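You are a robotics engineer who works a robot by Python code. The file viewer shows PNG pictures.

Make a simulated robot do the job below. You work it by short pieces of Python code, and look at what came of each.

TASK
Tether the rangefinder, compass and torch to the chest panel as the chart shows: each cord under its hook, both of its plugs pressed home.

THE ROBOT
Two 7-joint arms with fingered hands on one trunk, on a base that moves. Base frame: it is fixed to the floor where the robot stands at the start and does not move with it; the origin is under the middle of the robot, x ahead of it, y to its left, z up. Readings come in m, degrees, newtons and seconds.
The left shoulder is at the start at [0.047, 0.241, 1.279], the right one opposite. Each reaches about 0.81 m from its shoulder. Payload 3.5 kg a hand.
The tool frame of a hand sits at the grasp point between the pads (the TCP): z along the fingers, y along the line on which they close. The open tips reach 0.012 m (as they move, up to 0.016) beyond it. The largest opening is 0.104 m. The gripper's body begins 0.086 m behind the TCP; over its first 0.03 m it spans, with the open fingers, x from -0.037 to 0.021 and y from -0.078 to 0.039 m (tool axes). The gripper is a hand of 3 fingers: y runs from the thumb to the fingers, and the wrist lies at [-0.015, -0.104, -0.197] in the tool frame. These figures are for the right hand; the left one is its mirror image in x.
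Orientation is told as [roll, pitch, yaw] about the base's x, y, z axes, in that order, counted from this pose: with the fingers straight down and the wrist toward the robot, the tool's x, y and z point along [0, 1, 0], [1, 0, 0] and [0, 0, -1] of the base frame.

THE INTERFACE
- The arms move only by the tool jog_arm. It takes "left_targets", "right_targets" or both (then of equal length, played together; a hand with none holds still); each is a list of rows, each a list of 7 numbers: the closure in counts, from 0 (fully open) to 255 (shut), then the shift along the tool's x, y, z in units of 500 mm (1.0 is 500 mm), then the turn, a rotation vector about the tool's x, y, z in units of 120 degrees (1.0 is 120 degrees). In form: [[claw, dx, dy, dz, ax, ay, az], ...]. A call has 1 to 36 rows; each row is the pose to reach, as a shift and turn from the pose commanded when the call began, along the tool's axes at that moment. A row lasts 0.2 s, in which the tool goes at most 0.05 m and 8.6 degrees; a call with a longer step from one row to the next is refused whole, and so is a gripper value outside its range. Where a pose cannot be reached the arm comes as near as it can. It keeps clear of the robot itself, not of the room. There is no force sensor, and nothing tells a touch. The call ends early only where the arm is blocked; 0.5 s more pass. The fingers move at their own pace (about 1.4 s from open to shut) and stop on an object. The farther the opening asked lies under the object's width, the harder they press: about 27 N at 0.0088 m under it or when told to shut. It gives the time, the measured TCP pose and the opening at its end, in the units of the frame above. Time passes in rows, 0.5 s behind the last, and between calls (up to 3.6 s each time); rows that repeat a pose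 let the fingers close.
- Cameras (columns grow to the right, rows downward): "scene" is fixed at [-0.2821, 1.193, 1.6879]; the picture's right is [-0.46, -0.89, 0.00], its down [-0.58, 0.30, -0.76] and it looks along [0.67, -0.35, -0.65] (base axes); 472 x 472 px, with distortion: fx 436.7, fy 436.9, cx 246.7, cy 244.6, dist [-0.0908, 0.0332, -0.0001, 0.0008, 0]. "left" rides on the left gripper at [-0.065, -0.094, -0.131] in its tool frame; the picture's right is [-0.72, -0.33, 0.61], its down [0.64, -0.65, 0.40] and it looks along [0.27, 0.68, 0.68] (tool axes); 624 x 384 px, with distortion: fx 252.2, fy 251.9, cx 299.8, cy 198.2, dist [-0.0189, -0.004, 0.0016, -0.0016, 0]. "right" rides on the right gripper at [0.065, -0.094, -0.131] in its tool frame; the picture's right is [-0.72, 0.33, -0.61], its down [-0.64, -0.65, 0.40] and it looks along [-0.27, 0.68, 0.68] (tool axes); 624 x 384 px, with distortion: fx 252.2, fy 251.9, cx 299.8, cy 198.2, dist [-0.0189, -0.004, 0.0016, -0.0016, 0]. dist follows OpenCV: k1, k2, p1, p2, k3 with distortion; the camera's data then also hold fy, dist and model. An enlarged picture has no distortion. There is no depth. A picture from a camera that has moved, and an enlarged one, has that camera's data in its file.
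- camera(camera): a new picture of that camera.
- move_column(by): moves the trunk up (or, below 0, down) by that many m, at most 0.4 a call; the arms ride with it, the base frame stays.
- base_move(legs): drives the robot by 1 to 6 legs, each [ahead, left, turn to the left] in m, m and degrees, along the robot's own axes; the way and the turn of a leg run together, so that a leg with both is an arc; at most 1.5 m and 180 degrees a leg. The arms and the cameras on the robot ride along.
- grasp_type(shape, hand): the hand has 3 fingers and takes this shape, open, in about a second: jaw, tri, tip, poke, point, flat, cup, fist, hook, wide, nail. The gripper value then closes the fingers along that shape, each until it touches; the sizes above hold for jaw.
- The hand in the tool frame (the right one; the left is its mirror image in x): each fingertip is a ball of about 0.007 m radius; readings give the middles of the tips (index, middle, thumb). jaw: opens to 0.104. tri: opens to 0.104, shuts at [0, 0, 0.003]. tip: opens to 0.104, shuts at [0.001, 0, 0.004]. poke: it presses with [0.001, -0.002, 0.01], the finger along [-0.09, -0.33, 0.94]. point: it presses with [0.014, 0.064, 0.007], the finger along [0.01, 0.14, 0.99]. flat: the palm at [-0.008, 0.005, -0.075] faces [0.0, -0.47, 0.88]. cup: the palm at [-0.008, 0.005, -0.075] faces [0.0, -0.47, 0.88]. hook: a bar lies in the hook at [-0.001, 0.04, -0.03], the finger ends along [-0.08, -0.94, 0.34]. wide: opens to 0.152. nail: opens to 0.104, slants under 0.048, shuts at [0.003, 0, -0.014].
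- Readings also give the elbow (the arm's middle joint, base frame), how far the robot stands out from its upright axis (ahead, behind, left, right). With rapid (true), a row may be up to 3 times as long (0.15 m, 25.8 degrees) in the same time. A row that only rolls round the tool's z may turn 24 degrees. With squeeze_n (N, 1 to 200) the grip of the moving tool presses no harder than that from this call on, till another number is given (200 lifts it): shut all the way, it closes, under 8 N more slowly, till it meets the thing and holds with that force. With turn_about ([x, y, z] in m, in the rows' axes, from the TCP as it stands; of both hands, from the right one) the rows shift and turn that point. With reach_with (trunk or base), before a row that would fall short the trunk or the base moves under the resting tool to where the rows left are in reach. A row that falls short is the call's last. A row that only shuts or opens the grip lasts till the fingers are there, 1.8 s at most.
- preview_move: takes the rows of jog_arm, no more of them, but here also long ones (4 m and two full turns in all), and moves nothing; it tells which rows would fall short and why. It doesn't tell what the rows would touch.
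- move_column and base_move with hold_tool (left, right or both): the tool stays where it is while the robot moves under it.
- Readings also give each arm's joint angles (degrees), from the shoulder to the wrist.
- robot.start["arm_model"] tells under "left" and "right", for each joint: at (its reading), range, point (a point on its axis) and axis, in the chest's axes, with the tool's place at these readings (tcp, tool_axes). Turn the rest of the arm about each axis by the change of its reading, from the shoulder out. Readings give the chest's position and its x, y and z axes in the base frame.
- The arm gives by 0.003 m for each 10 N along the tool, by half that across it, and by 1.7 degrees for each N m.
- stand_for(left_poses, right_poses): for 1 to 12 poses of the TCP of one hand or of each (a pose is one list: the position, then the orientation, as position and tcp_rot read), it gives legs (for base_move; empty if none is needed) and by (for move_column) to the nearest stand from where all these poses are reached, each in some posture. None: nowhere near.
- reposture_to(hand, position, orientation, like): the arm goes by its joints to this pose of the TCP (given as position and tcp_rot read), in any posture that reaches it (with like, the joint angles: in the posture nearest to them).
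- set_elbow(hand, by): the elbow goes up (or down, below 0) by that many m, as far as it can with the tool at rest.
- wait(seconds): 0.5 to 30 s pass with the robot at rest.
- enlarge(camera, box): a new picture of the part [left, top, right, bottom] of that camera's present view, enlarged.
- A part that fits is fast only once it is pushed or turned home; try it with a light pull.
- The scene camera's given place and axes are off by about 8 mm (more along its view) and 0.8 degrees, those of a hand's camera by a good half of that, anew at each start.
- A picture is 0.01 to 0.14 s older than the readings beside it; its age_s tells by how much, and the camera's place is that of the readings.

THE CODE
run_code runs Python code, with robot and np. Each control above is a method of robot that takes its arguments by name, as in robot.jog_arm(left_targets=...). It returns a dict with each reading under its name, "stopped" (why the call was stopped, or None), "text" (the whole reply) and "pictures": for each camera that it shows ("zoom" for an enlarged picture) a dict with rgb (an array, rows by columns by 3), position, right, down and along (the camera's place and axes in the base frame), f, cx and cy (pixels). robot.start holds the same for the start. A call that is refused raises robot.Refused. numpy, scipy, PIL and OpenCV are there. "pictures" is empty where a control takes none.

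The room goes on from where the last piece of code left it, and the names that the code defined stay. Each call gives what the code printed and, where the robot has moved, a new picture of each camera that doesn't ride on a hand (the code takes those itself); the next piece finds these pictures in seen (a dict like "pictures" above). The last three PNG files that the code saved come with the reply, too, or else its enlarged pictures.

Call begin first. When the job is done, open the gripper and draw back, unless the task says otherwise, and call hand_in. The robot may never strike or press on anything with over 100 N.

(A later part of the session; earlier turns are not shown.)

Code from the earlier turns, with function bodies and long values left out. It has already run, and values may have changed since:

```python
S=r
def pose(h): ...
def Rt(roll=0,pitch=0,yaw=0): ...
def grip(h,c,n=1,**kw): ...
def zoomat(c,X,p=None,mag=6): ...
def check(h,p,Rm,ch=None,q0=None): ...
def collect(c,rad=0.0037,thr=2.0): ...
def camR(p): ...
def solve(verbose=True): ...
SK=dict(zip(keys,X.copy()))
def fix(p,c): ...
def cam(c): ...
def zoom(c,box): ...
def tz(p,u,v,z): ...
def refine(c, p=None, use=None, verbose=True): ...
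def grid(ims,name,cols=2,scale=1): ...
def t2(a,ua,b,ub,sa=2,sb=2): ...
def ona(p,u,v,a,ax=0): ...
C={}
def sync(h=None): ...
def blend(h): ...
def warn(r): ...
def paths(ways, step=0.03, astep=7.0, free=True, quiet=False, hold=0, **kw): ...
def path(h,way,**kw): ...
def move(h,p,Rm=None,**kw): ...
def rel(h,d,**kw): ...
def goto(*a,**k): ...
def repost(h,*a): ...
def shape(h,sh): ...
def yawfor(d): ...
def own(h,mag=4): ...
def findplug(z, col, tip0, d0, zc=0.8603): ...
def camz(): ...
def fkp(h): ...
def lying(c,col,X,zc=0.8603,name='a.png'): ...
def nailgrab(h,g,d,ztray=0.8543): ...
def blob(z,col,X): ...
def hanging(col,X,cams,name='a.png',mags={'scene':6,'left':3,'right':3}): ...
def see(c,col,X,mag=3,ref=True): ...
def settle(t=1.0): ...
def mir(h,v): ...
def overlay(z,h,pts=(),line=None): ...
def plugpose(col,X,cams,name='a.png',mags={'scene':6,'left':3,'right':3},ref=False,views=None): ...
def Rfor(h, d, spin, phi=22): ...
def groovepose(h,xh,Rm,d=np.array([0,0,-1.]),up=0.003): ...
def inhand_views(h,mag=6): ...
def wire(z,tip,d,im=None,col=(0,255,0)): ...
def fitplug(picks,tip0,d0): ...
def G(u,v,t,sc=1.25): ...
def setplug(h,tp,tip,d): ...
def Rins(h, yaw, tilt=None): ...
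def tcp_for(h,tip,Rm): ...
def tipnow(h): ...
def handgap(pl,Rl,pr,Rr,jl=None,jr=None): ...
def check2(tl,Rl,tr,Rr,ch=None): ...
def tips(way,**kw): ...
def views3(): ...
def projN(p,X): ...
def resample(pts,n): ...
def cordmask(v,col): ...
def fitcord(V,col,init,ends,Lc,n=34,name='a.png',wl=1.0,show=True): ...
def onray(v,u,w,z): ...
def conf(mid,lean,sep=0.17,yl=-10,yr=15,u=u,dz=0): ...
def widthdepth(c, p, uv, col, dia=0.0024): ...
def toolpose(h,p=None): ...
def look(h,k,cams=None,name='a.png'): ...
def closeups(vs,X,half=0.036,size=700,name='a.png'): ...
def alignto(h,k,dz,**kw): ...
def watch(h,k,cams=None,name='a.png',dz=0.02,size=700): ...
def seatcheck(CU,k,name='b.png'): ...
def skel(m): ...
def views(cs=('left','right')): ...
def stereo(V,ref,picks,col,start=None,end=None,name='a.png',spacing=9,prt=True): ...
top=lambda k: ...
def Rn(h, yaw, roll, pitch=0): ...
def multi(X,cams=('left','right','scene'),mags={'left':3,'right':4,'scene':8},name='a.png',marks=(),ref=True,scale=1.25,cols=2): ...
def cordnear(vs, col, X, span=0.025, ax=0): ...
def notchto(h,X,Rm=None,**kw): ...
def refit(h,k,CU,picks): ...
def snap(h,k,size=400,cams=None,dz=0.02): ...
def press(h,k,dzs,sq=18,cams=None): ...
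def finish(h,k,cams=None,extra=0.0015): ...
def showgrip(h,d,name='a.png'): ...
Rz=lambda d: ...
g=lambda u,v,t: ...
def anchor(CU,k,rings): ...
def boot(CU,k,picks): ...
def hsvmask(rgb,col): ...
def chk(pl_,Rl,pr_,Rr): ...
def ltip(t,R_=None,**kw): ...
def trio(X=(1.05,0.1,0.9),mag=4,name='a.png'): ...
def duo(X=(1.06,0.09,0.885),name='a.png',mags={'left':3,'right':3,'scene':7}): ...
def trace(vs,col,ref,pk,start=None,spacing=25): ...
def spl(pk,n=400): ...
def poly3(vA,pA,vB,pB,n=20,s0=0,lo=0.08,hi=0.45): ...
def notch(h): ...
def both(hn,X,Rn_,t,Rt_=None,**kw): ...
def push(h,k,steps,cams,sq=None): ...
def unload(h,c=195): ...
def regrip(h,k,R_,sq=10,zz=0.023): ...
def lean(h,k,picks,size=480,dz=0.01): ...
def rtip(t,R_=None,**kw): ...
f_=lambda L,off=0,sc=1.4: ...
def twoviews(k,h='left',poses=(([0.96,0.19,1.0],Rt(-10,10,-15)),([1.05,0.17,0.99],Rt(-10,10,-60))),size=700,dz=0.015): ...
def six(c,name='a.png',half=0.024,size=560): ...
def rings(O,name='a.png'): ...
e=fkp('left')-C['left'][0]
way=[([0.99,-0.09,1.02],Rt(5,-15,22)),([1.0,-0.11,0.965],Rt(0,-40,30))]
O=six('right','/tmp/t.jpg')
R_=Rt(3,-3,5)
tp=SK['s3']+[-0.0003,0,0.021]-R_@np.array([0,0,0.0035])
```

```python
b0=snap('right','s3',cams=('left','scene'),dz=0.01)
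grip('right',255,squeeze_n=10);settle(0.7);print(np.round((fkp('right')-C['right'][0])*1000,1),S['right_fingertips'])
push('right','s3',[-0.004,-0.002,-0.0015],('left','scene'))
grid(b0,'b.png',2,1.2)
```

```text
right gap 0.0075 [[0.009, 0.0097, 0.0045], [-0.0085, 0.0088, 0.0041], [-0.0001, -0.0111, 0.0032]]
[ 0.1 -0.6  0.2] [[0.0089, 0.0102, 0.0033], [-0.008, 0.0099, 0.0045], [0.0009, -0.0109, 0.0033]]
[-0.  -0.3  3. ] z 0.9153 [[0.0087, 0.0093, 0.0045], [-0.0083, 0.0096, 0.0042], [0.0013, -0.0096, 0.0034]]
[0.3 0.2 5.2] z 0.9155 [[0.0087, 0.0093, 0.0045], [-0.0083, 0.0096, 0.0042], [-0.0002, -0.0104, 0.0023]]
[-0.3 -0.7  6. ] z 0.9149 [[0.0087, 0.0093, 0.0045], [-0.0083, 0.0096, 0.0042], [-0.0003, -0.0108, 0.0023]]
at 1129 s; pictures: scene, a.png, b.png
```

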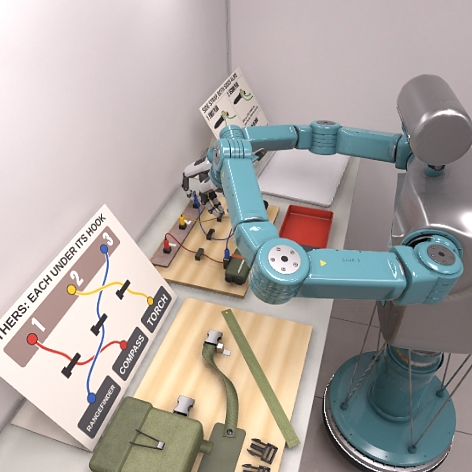

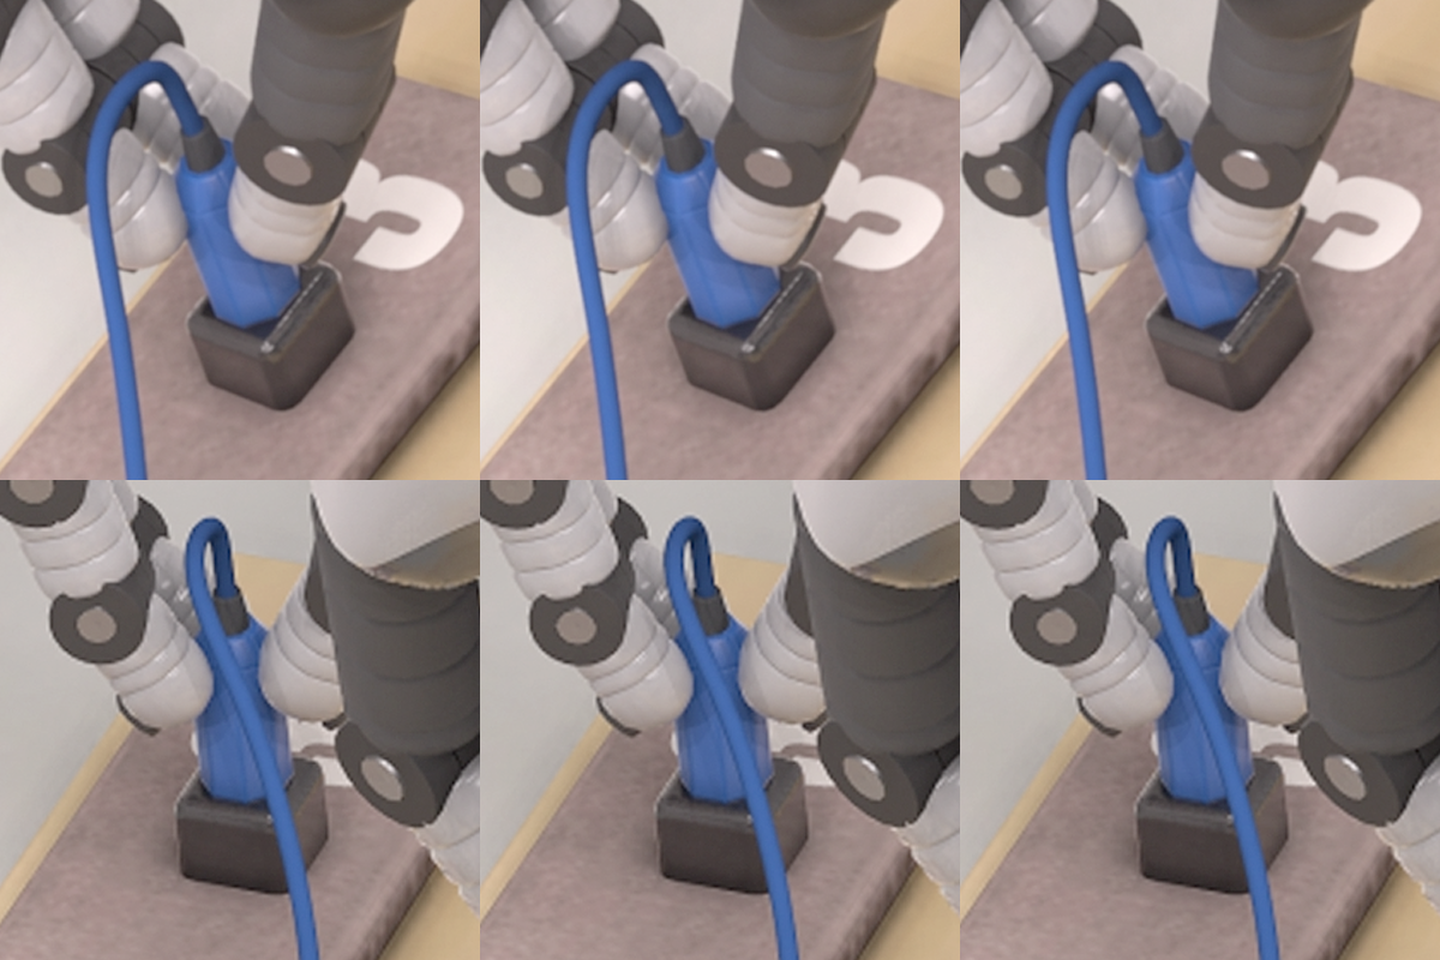

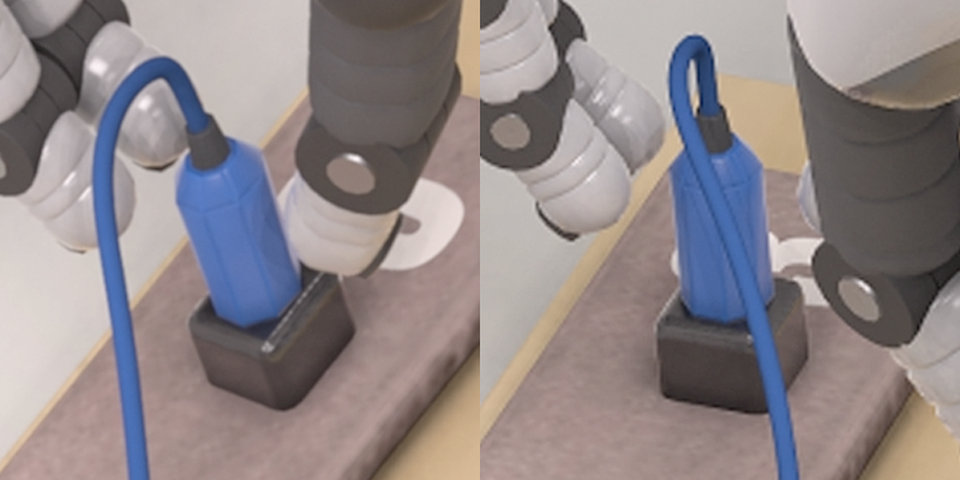

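```python
e=fkp('right')-C['right'][0]
rel('right',list(e*0.75),step=0.003,free=False,quiet=True,squeeze_n=3);settle(0.5);grip('right',195);settle(0.5)
rel('right',[0,-0.005,0.03],step=0.01,quiet=True);rel('right',[0,-0.012,0.045],step=0.01,quiet=True)
move('left',[0.90,0.36,1.10],Rt(-10,0,-10),step=0.025)
path('right',[([1.08,-0.03,1.03],Rt(3,-5,5)),([1.06,0.02,1.01],Rt(0,-25,0))],step=0.015,astep=4);settle(1)
p=cam('right');ims=[]
for l in (0.204,0.115,0.027):
    z=zoomat('right',np.array([1.056,l,0.876]),p,5);ims.append((255*(z['rgb']/255.)**0.75).astype(np.uint8) if z else np.zeros((382,624,3),np.uint8))
grid(ims+[p['rgb']],'a.png',2,1.4)
```

```text
right gap 0.0227 [[0.0088, 0.0192, 0.0042], [-0.0088, 0.0186, 0.0042], [-0.0006, -0.02, 0.0023]]
left at [0.8995 0.3605 1.1023] err [-0.5  0.5  2.3] deg 0.3 gap 0.0237 q [115.9, 64.3, -66.9, 115.5, 90.7, -86.1, 47.8]
right at [1.06   0.0194 1.0101] err [ 0.  -0.6  0.1] deg 0.33 gap 0.0228 q [100.6, 29.5, -79.9, 103.1, 31.3, -78.8, 73.4]
at 1140 s; pictures: scene, a.png
```

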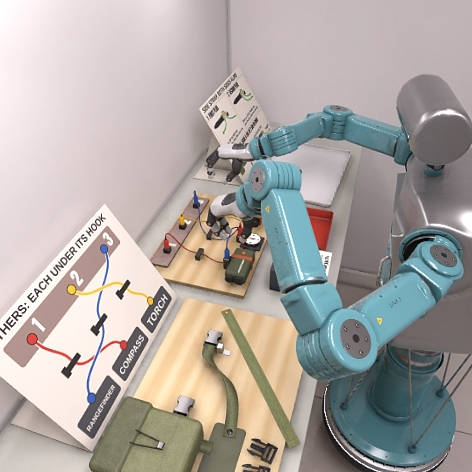

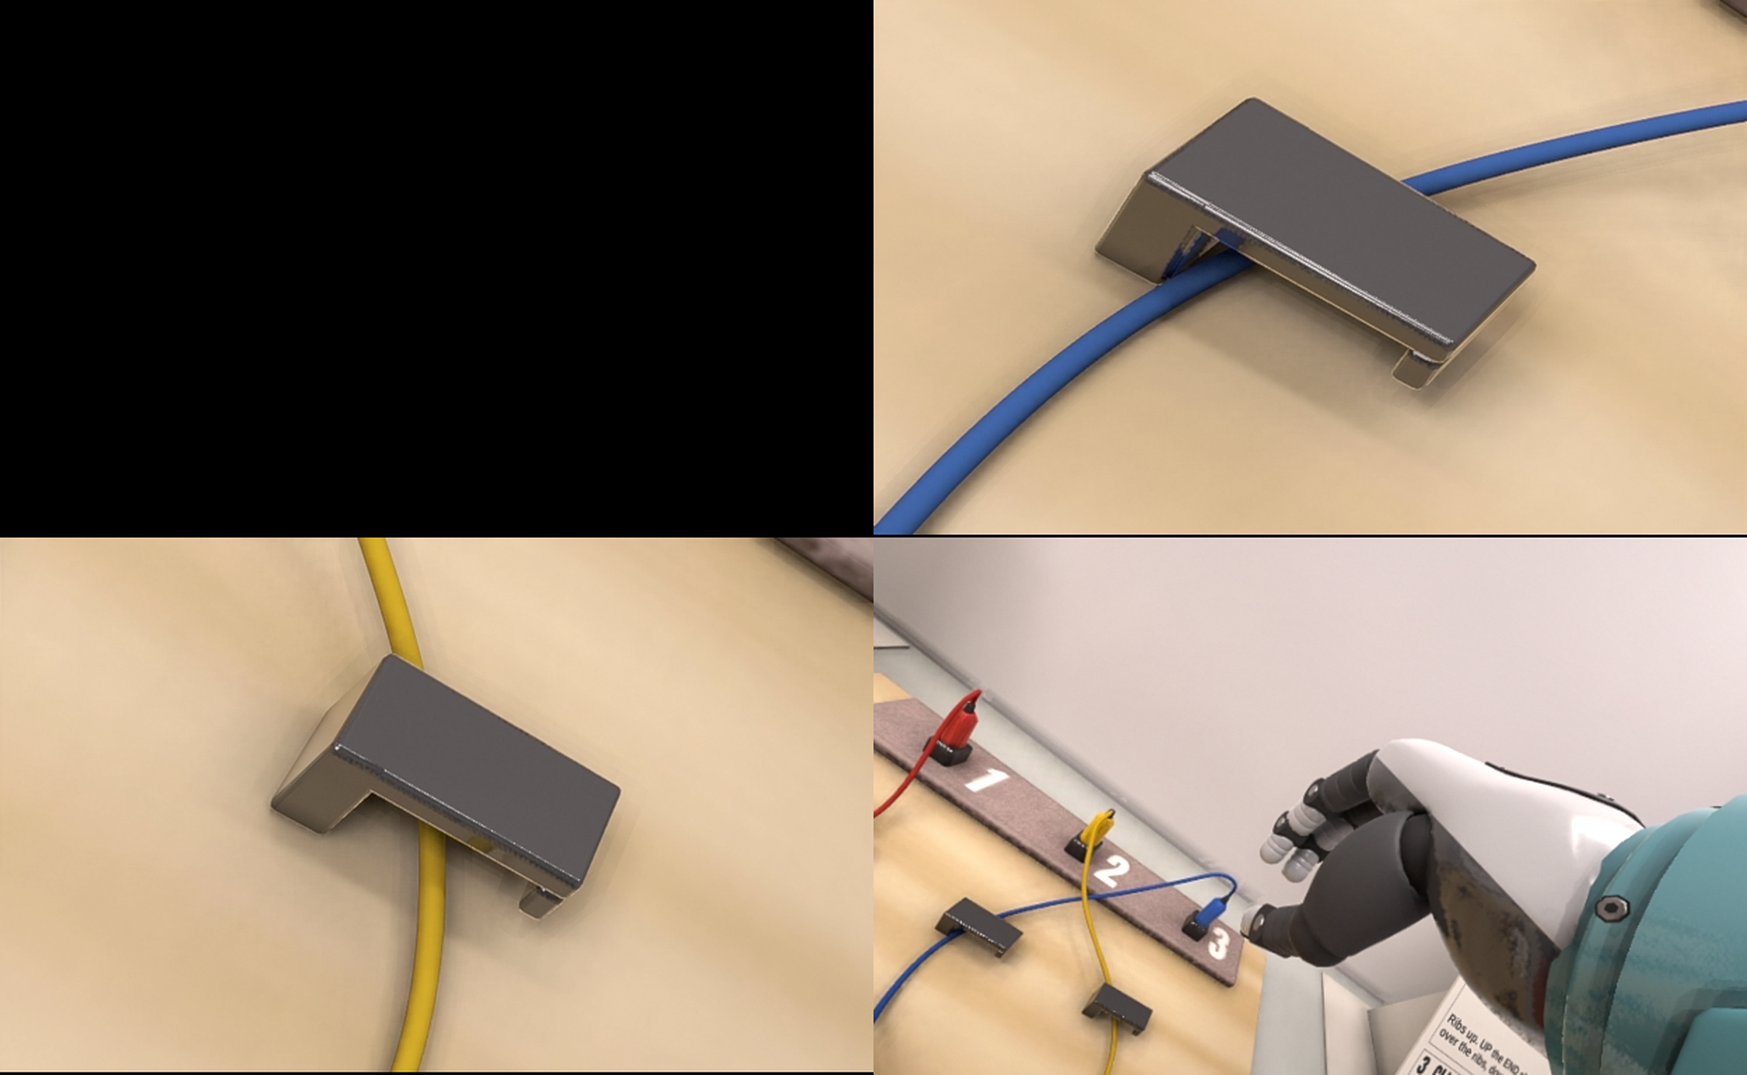

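```python
check('right',np.array([1.07,0.05,1.0]),Rt(5,-18,50))
move('right',[1.07,0.05,1.0],Rt(5,-18,50),step=0.015,astep=5);settle(1)
p=cam('right');ims=[]
for X,m in (([1.056,0.204,0.876],6),(SK['rf']+[0,0,0.01],5),(SK['co']+[0,0,0.01],4)):
    z=zoomat('right',np.array(X),p,m);ims.append((255*(z['rgb']/255.)**0.7).astype(np.uint8) if z else np.zeros((382,624,3),np.uint8))
grid(ims+[p['rgb']],'a.png',2,1.4)
zc=zoom('scene',[0,200,180,450]);grid([zc['rgb']],'b.png',1,1.8)
```

```text
right [1.07 0.05 1.  ] err 0.0 [101.  30. -77.  74. 100. -48. -12.] [(0.136, 'thumb', 'torch'), (0.143, 'knuck', 'wall'), (0.144, 'mid', 'wall')]
right at [1.0702 0.0484 1.0003] err [ 0.2 -1.6  0.3] deg 0.32 gap 0.0228 q [97.8, 30.0, -71.9, 74.3, 95.7, -49.8, -11.0]
at 1145 s; pictures: scene, a.png, b.png
```

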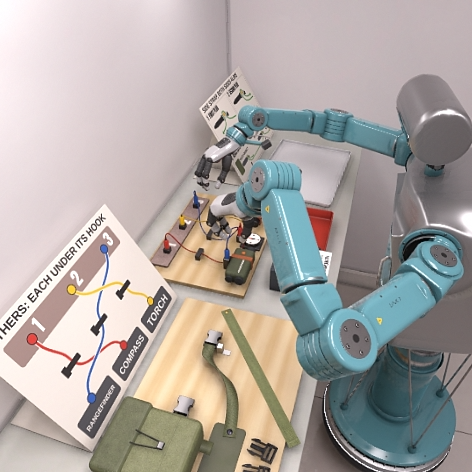

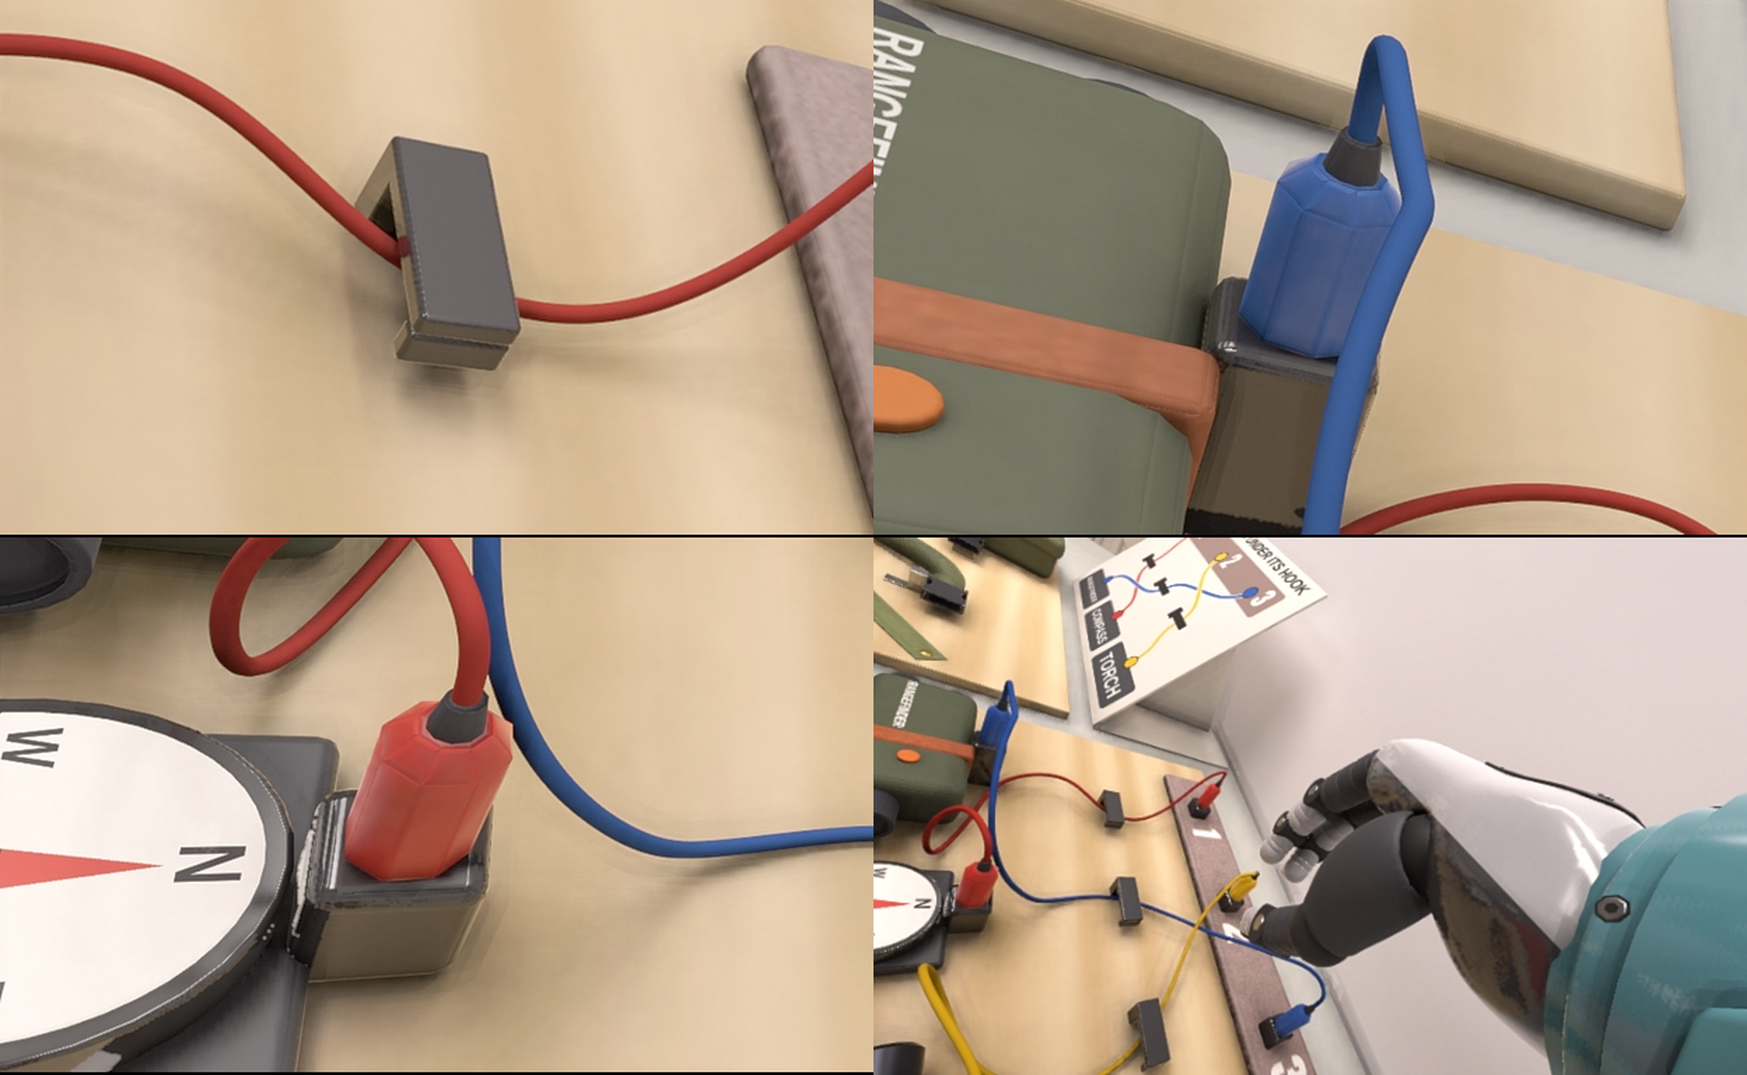

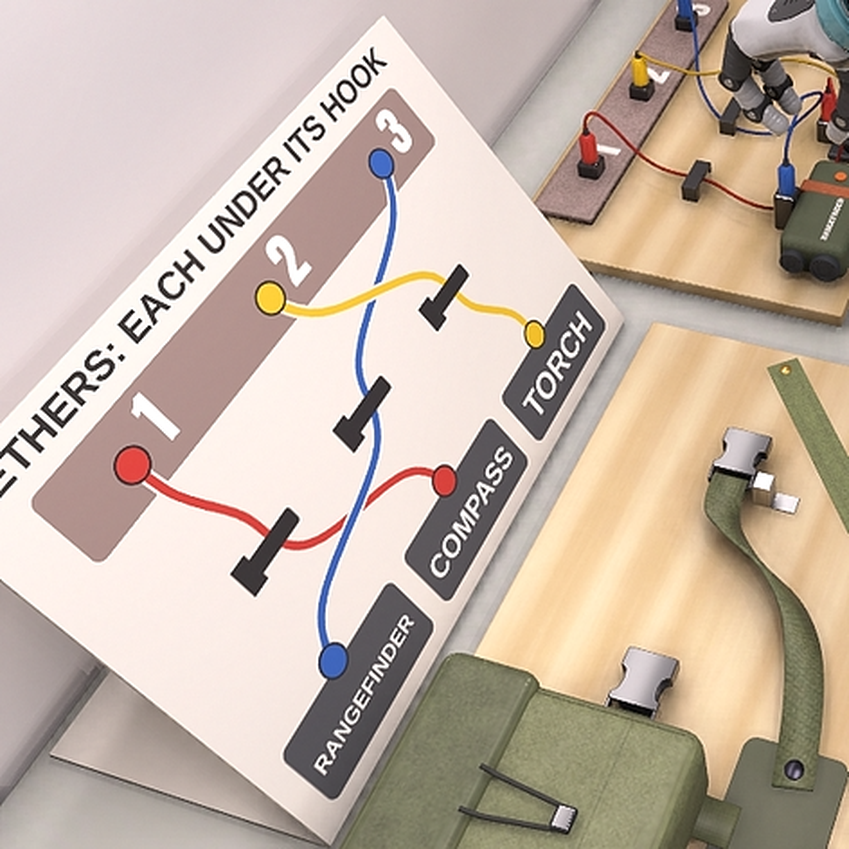

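```python
paths({'right':[([1.02,0.0,1.09],Rt(5,-10,25)),([0.88,-0.14,1.14],Rt(5,0,5))],'left':[([0.88,0.36,1.12],Rt(-8,0,-8)),([0.86,0.36,1.14],Rt(-5,0,-5))]},step=0.025)
grip('left',0);grip('right',0)
goto(0.25,0.12)
settle(10)
ps=cam('scene');zs=zoomat('scene',np.array([1.04,0.11,0.89]),ps,3.8)
grid([robot.start['pictures']['scene']['rgb'],ps['rgb']],'a.png',2,1.8)
grid([zs['rgb']],'b.png',1,2.0)
print(pose('left')[0],pose('right')[0])
```

```text
right at [ 0.8807 -0.1399  1.1378] err [ 0.7  0.1 -2.2] deg 0.17 gap 0.0228 q [126.4, 61.1, -71.3, 113.3, 91.8, -93.2, 49.6]
left at [0.8602 0.3593 1.1392] err [ 0.2 -0.7 -0.8] deg 0.22 gap 0.0237 q [125.3, 61.6, -66.3, 118.9, 93.2, -98.0, 56.5]
left gap 0.0985 [[-0.0085, 0.0584, 0.0028], [0.0093, 0.0588, 0.0042], [0.0004, -0.0591, 0.0021]]
right gap 0.0959 [[0.0077, 0.0588, 0.0023], [-0.0075, 0.0582, 0.0045], [-0.0006, -0.0589, 0.0019]]
base [ 0.2441  0.1236 -0.9   ]
[0.703  0.3615 1.1403] [ 0.7236 -0.1373  1.1374]
at 1171 s; pictures: scene, a.png, b.png
```

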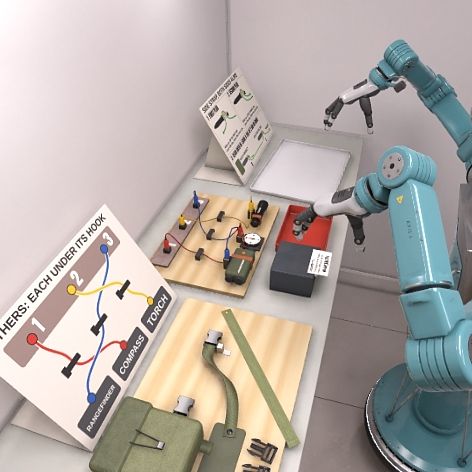

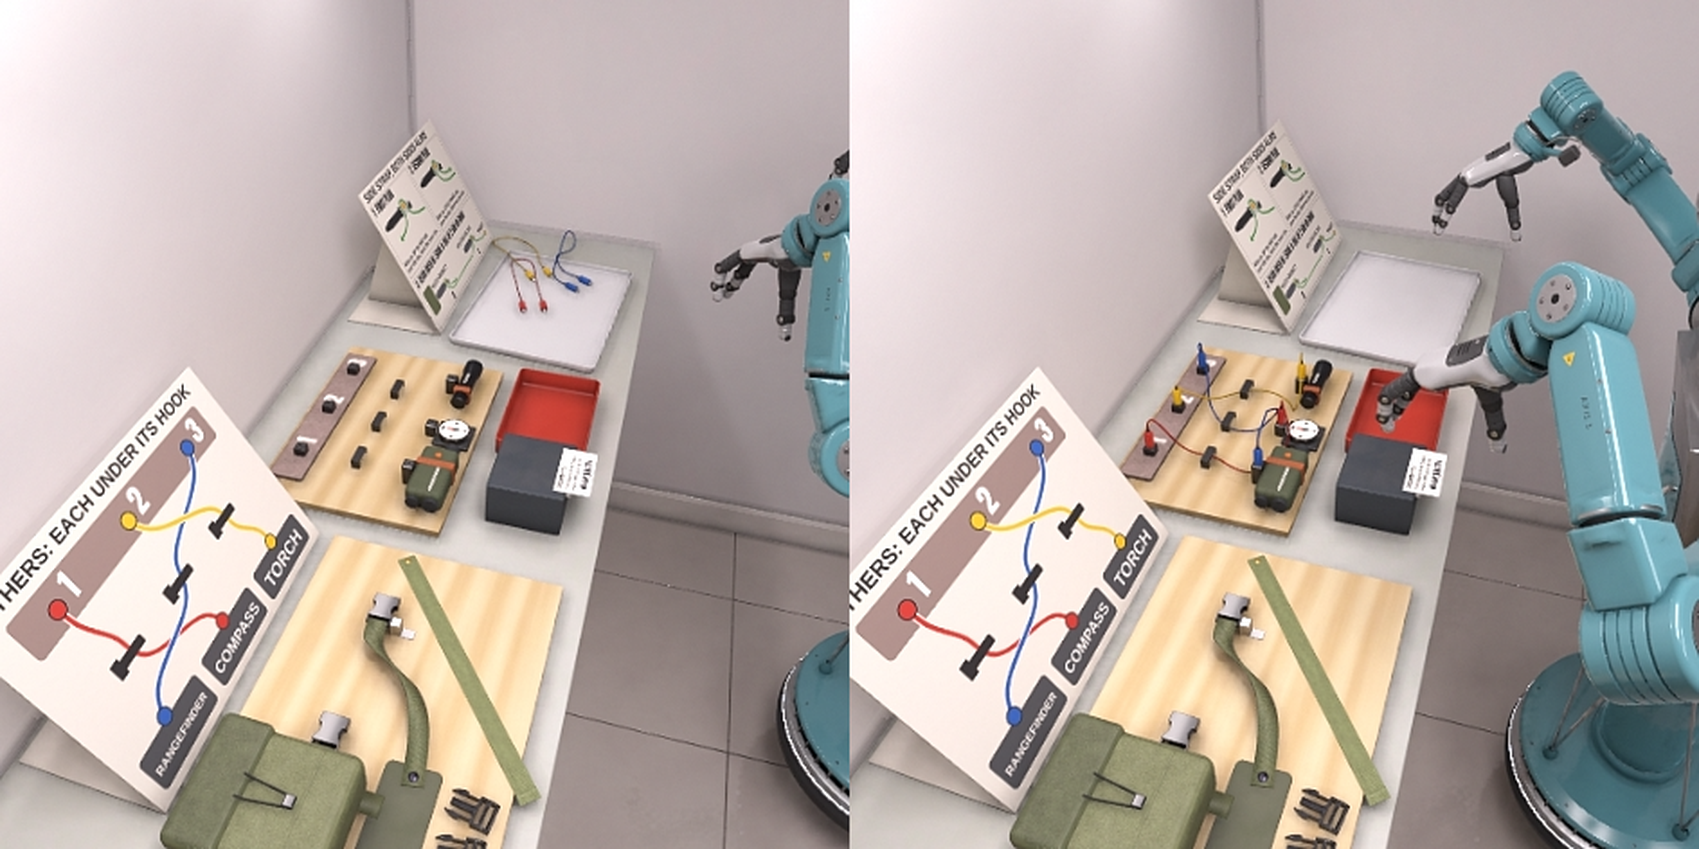

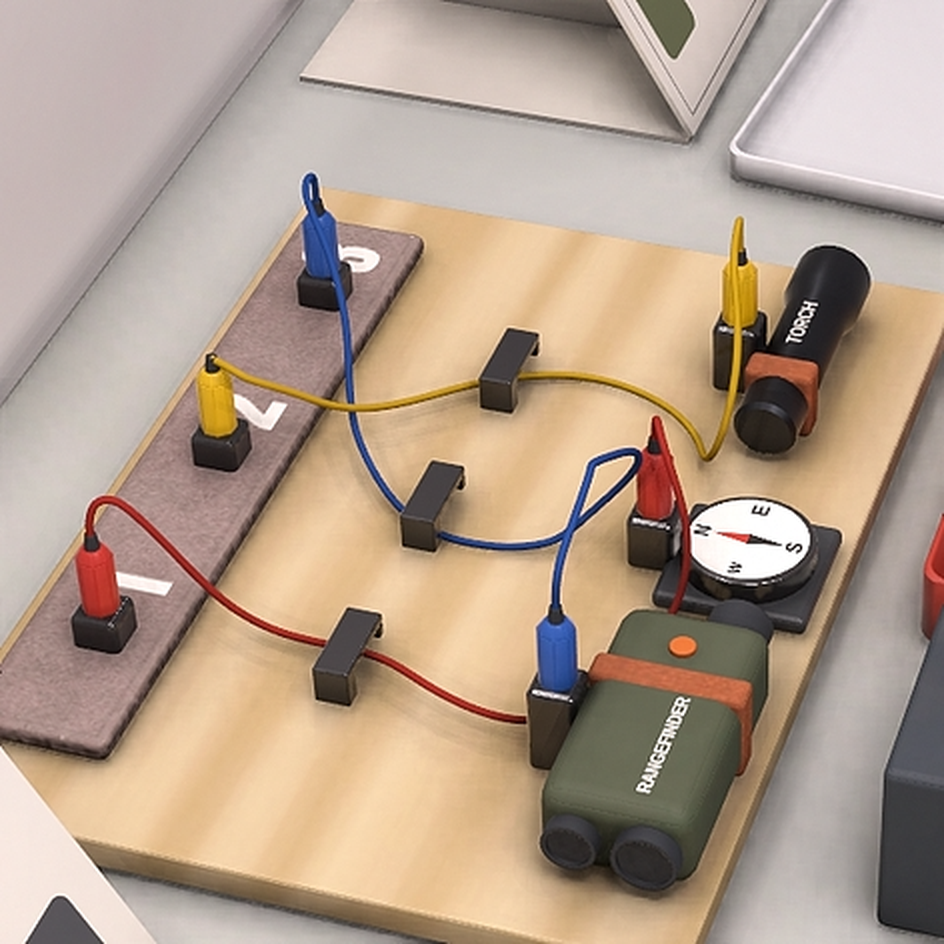

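Request:
hand_in()

```text
Handed in.
```

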